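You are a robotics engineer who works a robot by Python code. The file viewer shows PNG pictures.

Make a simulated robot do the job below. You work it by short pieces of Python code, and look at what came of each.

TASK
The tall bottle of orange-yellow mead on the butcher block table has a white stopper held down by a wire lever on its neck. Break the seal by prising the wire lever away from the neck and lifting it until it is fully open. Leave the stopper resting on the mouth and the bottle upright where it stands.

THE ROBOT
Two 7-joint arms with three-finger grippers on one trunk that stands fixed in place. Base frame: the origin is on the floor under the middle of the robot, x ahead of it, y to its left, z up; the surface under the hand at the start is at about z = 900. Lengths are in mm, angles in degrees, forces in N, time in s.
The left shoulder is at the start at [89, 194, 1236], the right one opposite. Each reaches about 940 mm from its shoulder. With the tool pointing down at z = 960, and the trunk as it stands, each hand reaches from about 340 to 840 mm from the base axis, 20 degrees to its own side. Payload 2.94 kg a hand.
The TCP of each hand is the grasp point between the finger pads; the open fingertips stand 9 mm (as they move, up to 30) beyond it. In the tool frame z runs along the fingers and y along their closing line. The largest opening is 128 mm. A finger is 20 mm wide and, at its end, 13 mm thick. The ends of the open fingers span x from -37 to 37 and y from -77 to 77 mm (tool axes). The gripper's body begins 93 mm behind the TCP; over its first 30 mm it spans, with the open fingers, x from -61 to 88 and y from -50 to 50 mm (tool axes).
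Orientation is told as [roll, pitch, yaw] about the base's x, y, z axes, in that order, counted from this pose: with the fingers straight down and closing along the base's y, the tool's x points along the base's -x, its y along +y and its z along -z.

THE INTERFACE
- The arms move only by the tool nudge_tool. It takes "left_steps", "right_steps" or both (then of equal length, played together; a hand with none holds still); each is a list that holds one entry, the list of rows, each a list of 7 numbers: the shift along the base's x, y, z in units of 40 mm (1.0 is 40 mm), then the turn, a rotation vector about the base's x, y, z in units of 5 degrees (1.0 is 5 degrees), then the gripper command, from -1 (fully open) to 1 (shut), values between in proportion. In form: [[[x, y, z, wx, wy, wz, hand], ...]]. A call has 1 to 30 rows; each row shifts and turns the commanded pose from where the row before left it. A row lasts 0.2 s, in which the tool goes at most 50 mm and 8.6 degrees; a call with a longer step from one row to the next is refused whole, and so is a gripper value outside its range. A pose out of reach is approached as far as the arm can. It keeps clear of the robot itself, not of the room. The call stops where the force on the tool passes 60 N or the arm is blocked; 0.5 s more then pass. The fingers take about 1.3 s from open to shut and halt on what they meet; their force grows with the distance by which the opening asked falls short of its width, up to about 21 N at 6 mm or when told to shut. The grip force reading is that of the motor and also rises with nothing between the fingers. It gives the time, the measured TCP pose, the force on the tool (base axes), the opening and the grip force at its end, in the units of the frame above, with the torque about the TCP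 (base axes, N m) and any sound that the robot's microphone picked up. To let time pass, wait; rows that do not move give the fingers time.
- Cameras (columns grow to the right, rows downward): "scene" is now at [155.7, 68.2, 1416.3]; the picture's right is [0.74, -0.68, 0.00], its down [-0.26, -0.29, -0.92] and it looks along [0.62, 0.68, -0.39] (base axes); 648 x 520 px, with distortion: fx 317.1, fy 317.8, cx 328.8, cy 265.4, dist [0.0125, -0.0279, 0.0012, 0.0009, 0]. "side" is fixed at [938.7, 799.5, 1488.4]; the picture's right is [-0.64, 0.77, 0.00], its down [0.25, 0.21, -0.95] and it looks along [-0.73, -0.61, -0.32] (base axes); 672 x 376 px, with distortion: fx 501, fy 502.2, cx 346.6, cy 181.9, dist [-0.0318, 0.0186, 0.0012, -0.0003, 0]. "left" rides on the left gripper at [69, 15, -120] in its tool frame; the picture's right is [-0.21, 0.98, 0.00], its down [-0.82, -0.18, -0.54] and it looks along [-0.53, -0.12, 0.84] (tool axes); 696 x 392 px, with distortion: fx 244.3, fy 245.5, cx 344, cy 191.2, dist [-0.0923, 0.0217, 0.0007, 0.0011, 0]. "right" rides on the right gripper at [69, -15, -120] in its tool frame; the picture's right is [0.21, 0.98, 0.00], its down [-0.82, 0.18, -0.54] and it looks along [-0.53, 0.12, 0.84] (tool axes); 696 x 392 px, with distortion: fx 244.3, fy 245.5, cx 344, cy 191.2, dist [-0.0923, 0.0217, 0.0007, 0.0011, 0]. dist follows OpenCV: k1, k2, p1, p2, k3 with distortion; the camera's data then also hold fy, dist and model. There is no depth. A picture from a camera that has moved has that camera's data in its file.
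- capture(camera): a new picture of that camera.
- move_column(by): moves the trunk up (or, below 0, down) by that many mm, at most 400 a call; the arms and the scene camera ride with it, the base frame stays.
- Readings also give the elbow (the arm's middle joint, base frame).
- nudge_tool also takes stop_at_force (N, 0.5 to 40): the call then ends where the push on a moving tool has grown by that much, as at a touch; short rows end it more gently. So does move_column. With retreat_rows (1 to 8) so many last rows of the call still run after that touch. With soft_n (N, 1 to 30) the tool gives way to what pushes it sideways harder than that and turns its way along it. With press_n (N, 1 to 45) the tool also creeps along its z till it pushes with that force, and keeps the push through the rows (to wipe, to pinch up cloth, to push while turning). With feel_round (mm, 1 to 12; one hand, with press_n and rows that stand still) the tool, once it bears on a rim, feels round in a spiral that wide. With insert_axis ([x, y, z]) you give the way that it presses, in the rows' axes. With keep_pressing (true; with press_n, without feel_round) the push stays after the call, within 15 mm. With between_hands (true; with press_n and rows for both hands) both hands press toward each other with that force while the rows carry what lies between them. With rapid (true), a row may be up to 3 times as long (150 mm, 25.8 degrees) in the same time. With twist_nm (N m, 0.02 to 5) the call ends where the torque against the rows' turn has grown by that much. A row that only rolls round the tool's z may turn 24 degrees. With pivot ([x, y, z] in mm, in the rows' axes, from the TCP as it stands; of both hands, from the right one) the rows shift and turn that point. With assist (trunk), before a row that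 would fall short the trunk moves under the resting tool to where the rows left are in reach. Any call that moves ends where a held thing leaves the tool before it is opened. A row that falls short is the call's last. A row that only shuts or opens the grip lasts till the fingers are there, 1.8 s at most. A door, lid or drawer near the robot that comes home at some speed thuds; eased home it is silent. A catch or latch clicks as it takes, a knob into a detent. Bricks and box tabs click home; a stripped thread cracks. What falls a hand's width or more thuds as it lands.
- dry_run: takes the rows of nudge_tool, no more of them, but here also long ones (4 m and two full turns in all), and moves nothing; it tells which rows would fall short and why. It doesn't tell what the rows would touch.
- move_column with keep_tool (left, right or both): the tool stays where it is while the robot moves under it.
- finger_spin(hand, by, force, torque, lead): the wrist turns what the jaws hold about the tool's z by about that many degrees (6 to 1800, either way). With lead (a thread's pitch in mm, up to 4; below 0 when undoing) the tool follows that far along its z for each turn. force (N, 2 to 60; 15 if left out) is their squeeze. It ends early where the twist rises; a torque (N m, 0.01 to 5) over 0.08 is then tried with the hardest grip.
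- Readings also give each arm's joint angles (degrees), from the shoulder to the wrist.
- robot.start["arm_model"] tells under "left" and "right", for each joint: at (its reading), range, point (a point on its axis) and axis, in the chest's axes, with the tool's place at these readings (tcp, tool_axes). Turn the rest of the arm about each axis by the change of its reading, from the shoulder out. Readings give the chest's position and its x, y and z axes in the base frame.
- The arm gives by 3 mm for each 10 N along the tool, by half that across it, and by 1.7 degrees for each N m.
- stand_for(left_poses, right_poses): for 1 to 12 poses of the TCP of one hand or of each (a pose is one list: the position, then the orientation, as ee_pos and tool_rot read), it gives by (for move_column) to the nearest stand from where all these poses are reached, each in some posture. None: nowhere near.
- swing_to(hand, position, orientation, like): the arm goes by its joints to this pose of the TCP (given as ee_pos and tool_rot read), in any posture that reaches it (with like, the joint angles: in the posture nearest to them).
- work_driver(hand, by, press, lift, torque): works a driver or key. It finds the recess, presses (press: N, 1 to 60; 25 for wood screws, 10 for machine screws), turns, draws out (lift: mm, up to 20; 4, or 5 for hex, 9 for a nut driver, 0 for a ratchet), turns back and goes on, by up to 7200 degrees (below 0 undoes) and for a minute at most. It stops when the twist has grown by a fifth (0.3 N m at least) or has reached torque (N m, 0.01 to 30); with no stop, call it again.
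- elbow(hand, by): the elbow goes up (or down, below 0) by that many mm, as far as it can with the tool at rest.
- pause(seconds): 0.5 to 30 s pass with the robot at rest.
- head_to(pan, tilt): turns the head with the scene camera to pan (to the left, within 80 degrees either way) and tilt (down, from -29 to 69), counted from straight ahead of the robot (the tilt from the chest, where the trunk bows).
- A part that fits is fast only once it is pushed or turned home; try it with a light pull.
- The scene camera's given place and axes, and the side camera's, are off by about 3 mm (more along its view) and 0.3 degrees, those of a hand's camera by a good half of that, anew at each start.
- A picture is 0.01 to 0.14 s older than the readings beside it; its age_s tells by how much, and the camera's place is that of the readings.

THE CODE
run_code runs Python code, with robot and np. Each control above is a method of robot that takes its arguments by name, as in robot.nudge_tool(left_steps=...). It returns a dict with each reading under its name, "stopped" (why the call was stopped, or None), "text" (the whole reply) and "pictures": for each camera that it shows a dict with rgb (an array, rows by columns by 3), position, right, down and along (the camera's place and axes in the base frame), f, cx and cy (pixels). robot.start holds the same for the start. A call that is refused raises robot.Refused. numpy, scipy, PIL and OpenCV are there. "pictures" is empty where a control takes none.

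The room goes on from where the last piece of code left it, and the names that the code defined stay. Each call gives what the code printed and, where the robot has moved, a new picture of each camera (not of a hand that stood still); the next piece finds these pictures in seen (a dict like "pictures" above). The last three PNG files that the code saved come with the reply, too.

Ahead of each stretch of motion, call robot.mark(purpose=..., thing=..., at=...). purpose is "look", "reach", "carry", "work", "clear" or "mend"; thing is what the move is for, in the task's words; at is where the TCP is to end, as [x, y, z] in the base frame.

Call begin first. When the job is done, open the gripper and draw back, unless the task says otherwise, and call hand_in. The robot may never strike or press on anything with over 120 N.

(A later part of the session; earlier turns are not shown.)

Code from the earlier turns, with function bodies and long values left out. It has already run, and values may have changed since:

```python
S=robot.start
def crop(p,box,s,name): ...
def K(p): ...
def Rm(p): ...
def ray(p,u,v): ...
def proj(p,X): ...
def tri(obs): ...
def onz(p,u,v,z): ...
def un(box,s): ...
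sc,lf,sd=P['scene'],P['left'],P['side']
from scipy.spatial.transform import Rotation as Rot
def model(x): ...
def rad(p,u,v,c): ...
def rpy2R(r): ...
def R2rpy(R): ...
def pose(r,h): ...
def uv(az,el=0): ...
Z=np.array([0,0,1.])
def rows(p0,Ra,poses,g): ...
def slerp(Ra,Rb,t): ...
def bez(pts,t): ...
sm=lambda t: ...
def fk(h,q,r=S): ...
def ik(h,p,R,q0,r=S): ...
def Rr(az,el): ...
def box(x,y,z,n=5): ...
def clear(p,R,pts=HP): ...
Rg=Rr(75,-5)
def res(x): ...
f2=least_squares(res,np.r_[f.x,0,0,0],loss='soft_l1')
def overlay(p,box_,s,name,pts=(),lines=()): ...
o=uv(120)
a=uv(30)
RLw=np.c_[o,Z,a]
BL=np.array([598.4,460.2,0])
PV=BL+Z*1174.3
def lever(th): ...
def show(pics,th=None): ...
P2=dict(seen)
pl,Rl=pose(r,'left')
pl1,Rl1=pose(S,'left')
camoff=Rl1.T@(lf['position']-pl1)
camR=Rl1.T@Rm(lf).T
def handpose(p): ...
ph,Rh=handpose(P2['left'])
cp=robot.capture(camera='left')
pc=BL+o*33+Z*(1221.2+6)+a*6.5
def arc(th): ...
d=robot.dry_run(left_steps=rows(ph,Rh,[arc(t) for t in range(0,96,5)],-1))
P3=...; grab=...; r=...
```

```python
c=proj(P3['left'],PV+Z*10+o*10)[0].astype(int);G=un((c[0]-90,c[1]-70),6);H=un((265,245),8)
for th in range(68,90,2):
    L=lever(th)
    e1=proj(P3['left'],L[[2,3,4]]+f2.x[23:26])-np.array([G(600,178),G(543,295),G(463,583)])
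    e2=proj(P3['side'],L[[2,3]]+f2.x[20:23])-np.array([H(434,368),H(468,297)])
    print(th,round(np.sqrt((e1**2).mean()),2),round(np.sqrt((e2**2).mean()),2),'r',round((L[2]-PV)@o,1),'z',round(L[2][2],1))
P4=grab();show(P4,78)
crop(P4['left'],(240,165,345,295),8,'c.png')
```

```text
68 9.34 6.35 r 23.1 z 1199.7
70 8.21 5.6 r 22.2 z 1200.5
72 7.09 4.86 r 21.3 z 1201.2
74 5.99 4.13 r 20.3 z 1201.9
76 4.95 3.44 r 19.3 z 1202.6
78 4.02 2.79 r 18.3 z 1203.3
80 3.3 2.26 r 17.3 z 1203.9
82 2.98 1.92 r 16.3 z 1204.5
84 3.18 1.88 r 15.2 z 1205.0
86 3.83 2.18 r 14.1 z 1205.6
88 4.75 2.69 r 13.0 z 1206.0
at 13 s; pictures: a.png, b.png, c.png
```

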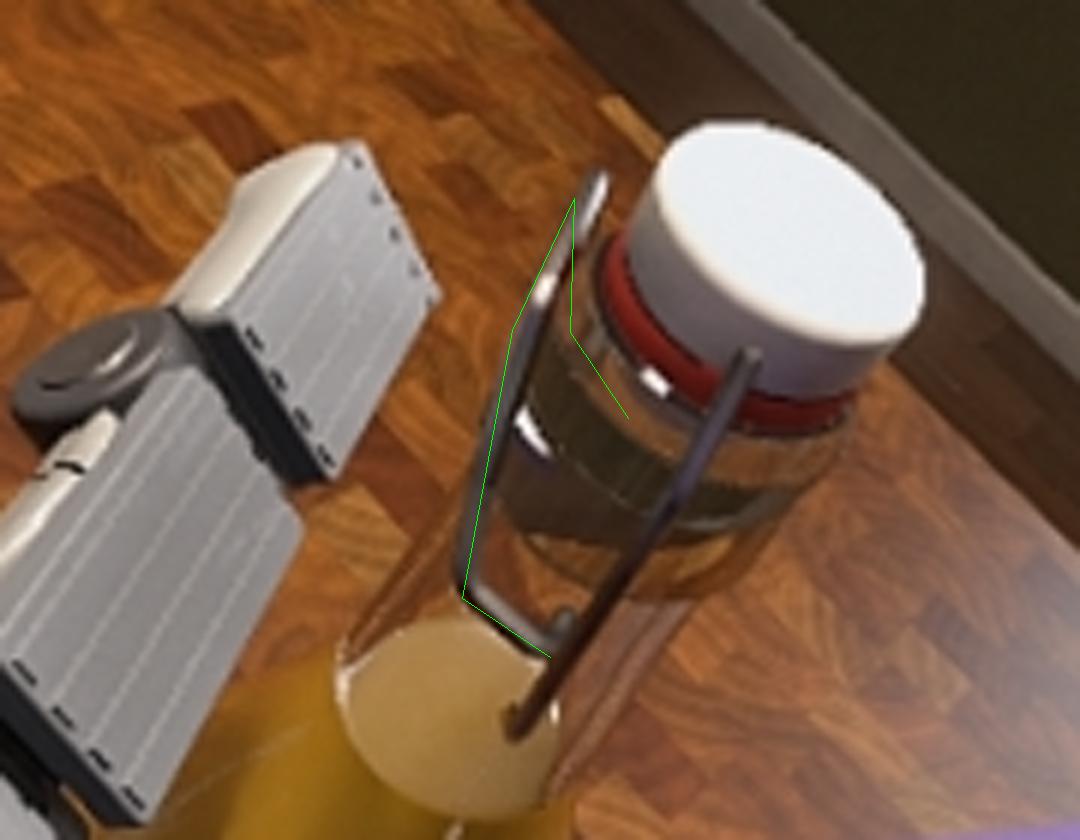

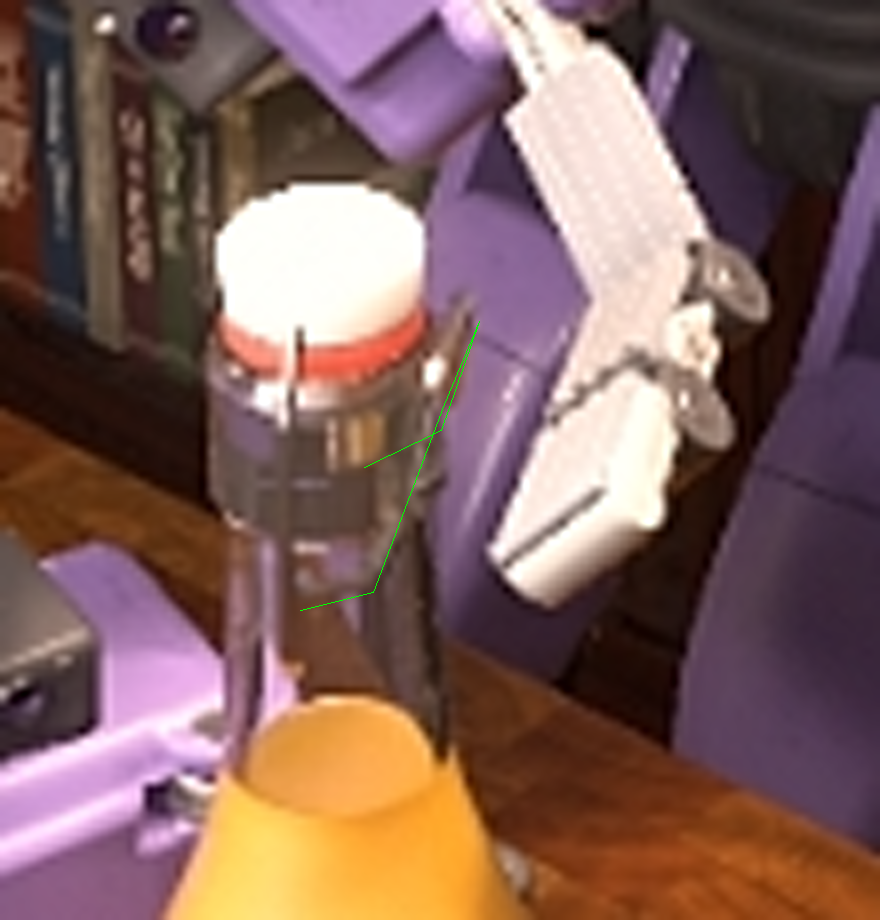

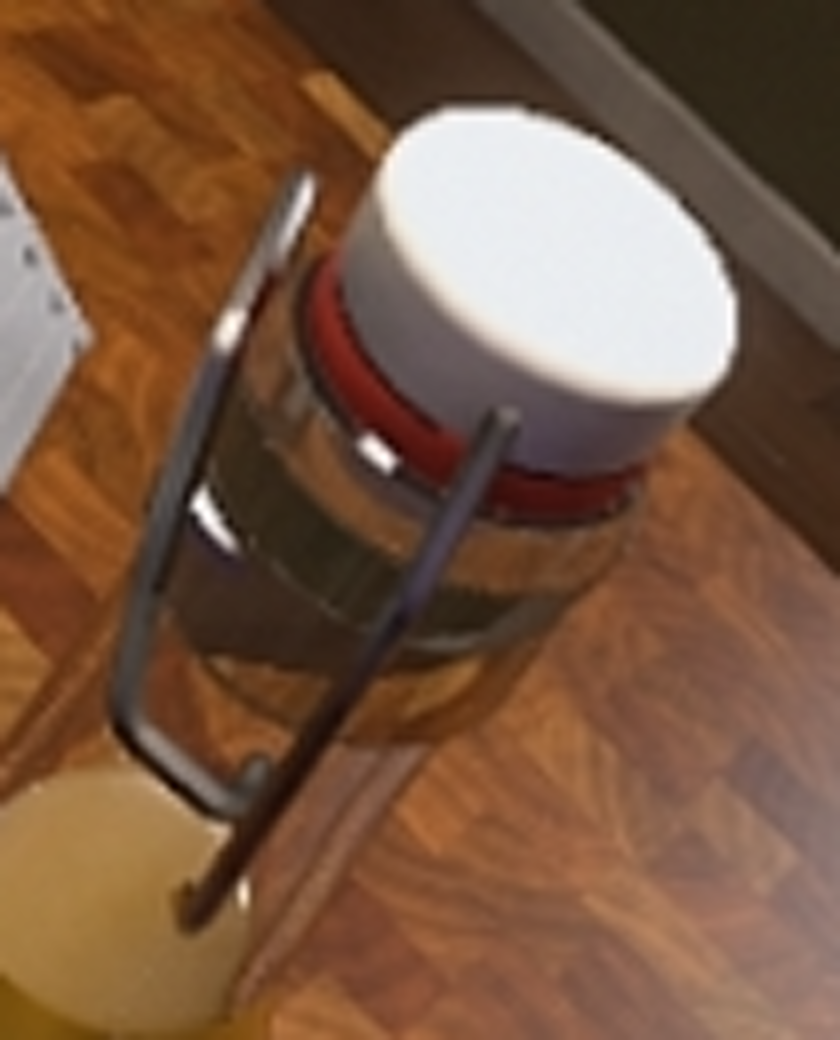

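```python
Lc=dict(P4['left']);Lc['position']=Lc['position']-f2.x[23:26]
Sc=dict(P4['side']);Sc['position']=Sc['position']-f2.x[20:23]
top,e=tri([(Lc,*G(790,230)),(Sc,*H(322,240))]);print('top',top,e)
for n,q1,q2 in[('tn',G(600,180),H(434,368)),('tf',G(543,295),H(468,299))]:
    X,e=tri([(Lc,*q1),(Sc,*q2)]);print(n,X,e,'r',round((X-top)@o,1),'a',round((X-top)@a,1),'dz',round(X[2]-top[2],1))
# plan the way out
pl,Rl=handpose(P4['left']);pr,Rr1=pose(r,'right')
print(pl,R2rpy(Rl))
n=14
tl=[sm((i+1)/n) for i in range(n)]
psL=[(bez([pl,pl-a*50+o*22,pl-a*55+o*110+Z*40],t),Rl) for t in tl]
tr=[sm((i-4)/(n-5)) for i in range(n)]
psR=[(bez([pr,pr-Rg[:,2]*70,pr-Rg[:,2]*135+Z*20],t),Rr1) for t in tr]
gR=[1-w/64 for w in [84,96,110,128]+[128]*(n-4)]
rl,rr_=rows(pl,Rl,psL,-1),rows(pr,Rr1,psR,gR)
print([float(clear(*x)) for x in psL]);print([float(clear(*x)) for x in psR])
print(robot.dry_run(left_steps=rl,right_steps=rr_)['text'])
```

```text
top [ 598.3  460.  1219.6] [0.6, 0.6]
tn [ 598.1  479.6 1207.7] [0.1, 0.1] r 17.1 a 9.6 dz -11.9
tf [ 581.4  470.4 1207.2] [0.1, 0.1] r 17.5 a -9.4 dz -12.4
[ 611.   452.1 1235.4] [ 90.1  44.  -59.3]
[9.4, 11.4, 15.1, 20.3, 28.4, 39.1, 51.6, 58.8, 61.3, 65.9, 71.7, 77.5, 81.8, 83.4]
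[23.0, 23.0, 23.0, 23.0, 23.0, 23.0, 24.0, 29.8, 41.5, 57.5, 74.7, 90.0, 101.1, 105.3]
every row is in reach
at 13 s; pictures: scene, side
```

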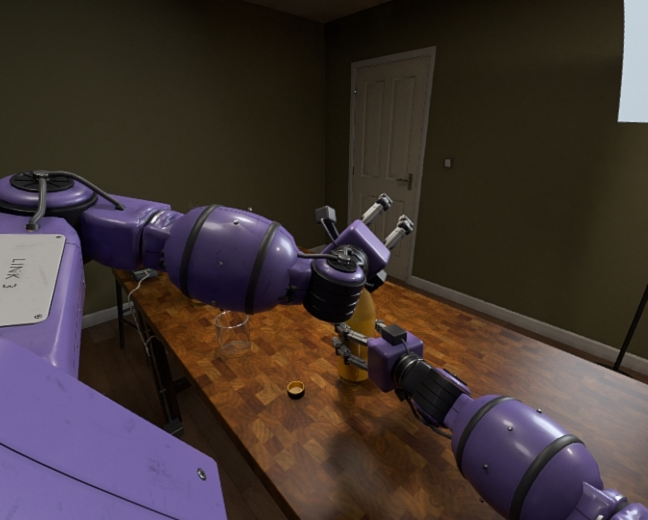

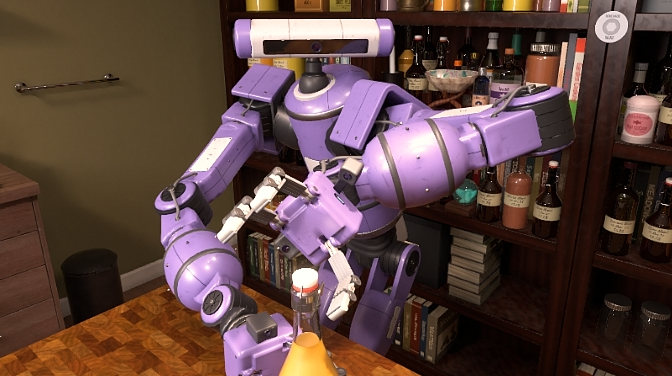

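```python
robot.mark(purpose='clear',thing='bottle of mead and its wire lever',at=[float(v) for v in psR[-1][0]])
r=robot.nudge_tool(left_steps=rl,right_steps=rr_)
print(r['text'])
P5={k:robot.capture(camera=k)['pictures'][k] for k in ('side','scene','left')}
both=np.hstack([sd['rgb'][255:376,265:355],P5['side']['rgb'][255:376,265:355]])
crop(both,(0,0,180,121),7,'a.png')
```

```text
time_s: 16.0
left_ee_pos: [509.3, 520.6, 1273.9]
left_tool_rot: [90.2, 43.7, -59.2]
left_force: [-0.1, 1.2, 0.8]
left_ft_torque: [0.04, 0.01, 0.0]
left_width: 128.1
left_gripper_force: 0.1
left_joint angles: [58.6, 139.9, -56.9, 139.3, -3.1, -60.6, 0.8]
left_elbow: [36.8, 471.1, 1466.7]
right_ee_pos: [565.0, 323.4, 1055.5]
right_tool_rot: [-0.6, -85.0, 75.4]
right_force: [0.4, -0.8, 0.2]
right_ft_torque: [0.01, -0.04, 0.0]
right_width: 127.8
right_gripper_force: 0.1
right_joint angles: [84.6, 26.9, -65.9, 92.8, -151.5, 8.9, -144.9]
right_elbow: [412.8, -230.7, 1074.8]
left joints allow a turn about the tool's z of: [180.0, -100.0]
right joints allow a turn about the tool's z of: [260.0, -40.0]
trunk travel left (down, up): [-445.0, 102.0]
chest position: [44.0, -0.9, 1239.1]
chest axes: [[0.9082, 0.0, -0.4185], [0.0, 1.0, 0.0], [0.4185, 0.0, 0.9082]]
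head pan, tilt: [47.3, 23.0]
at 16 s; pictures: scene, right, left, side, a.png
```

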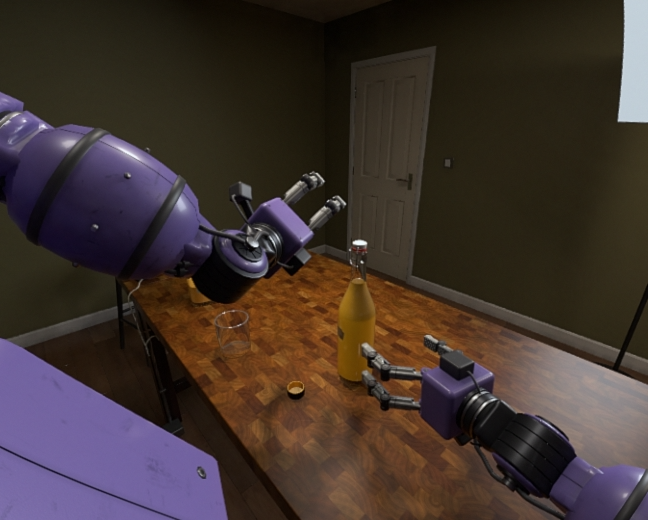

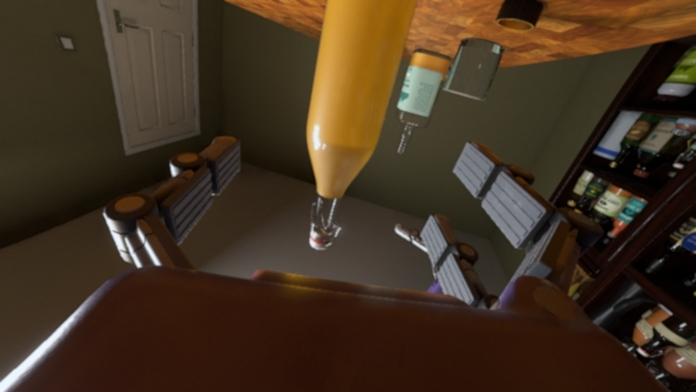

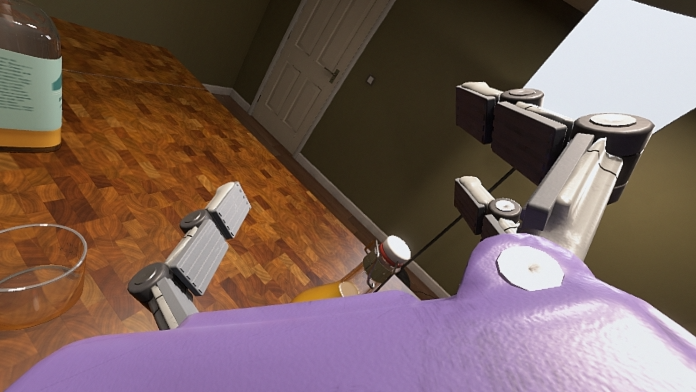

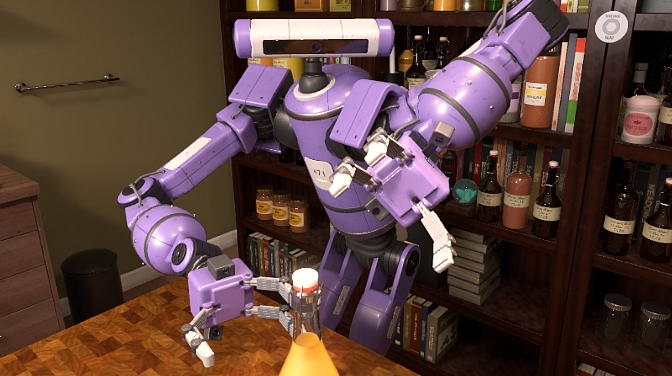

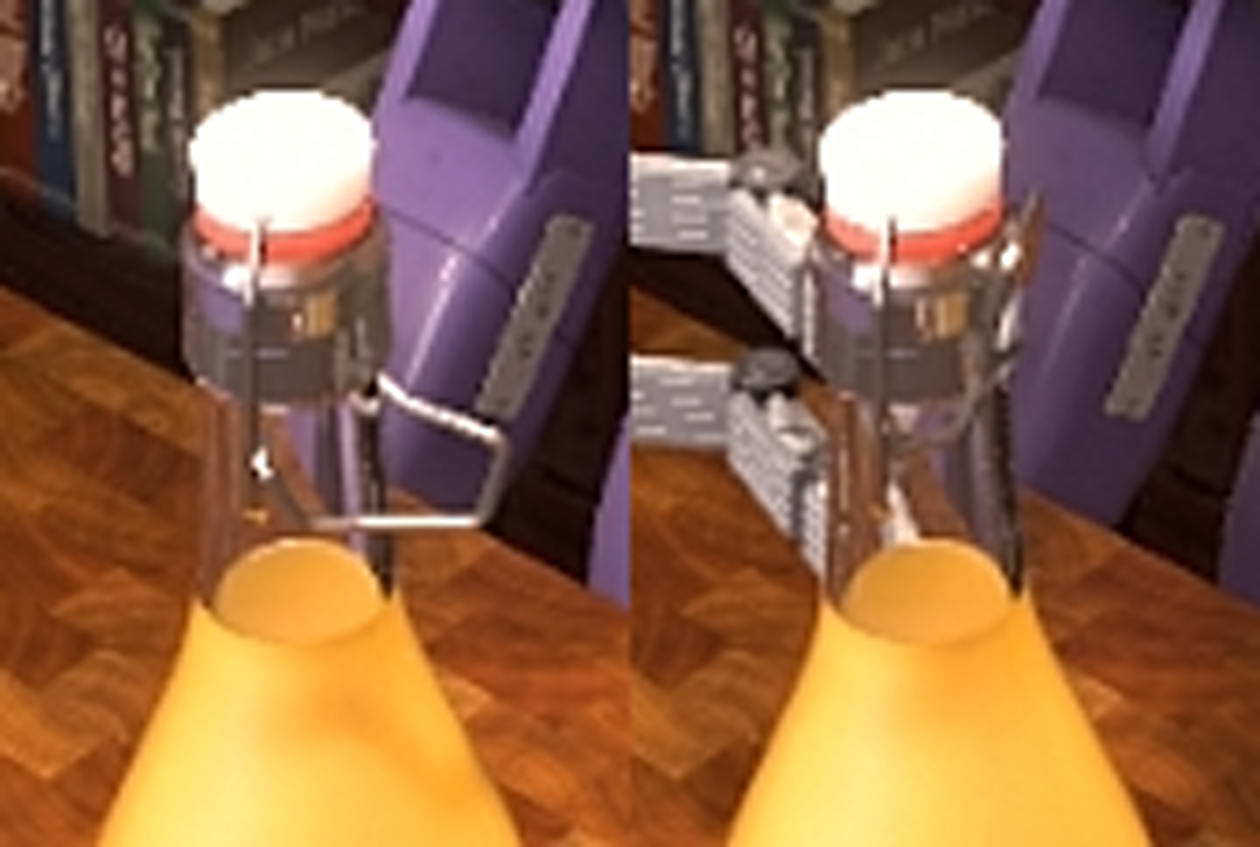

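Request:
hand_in()

```text
Handed in.
```

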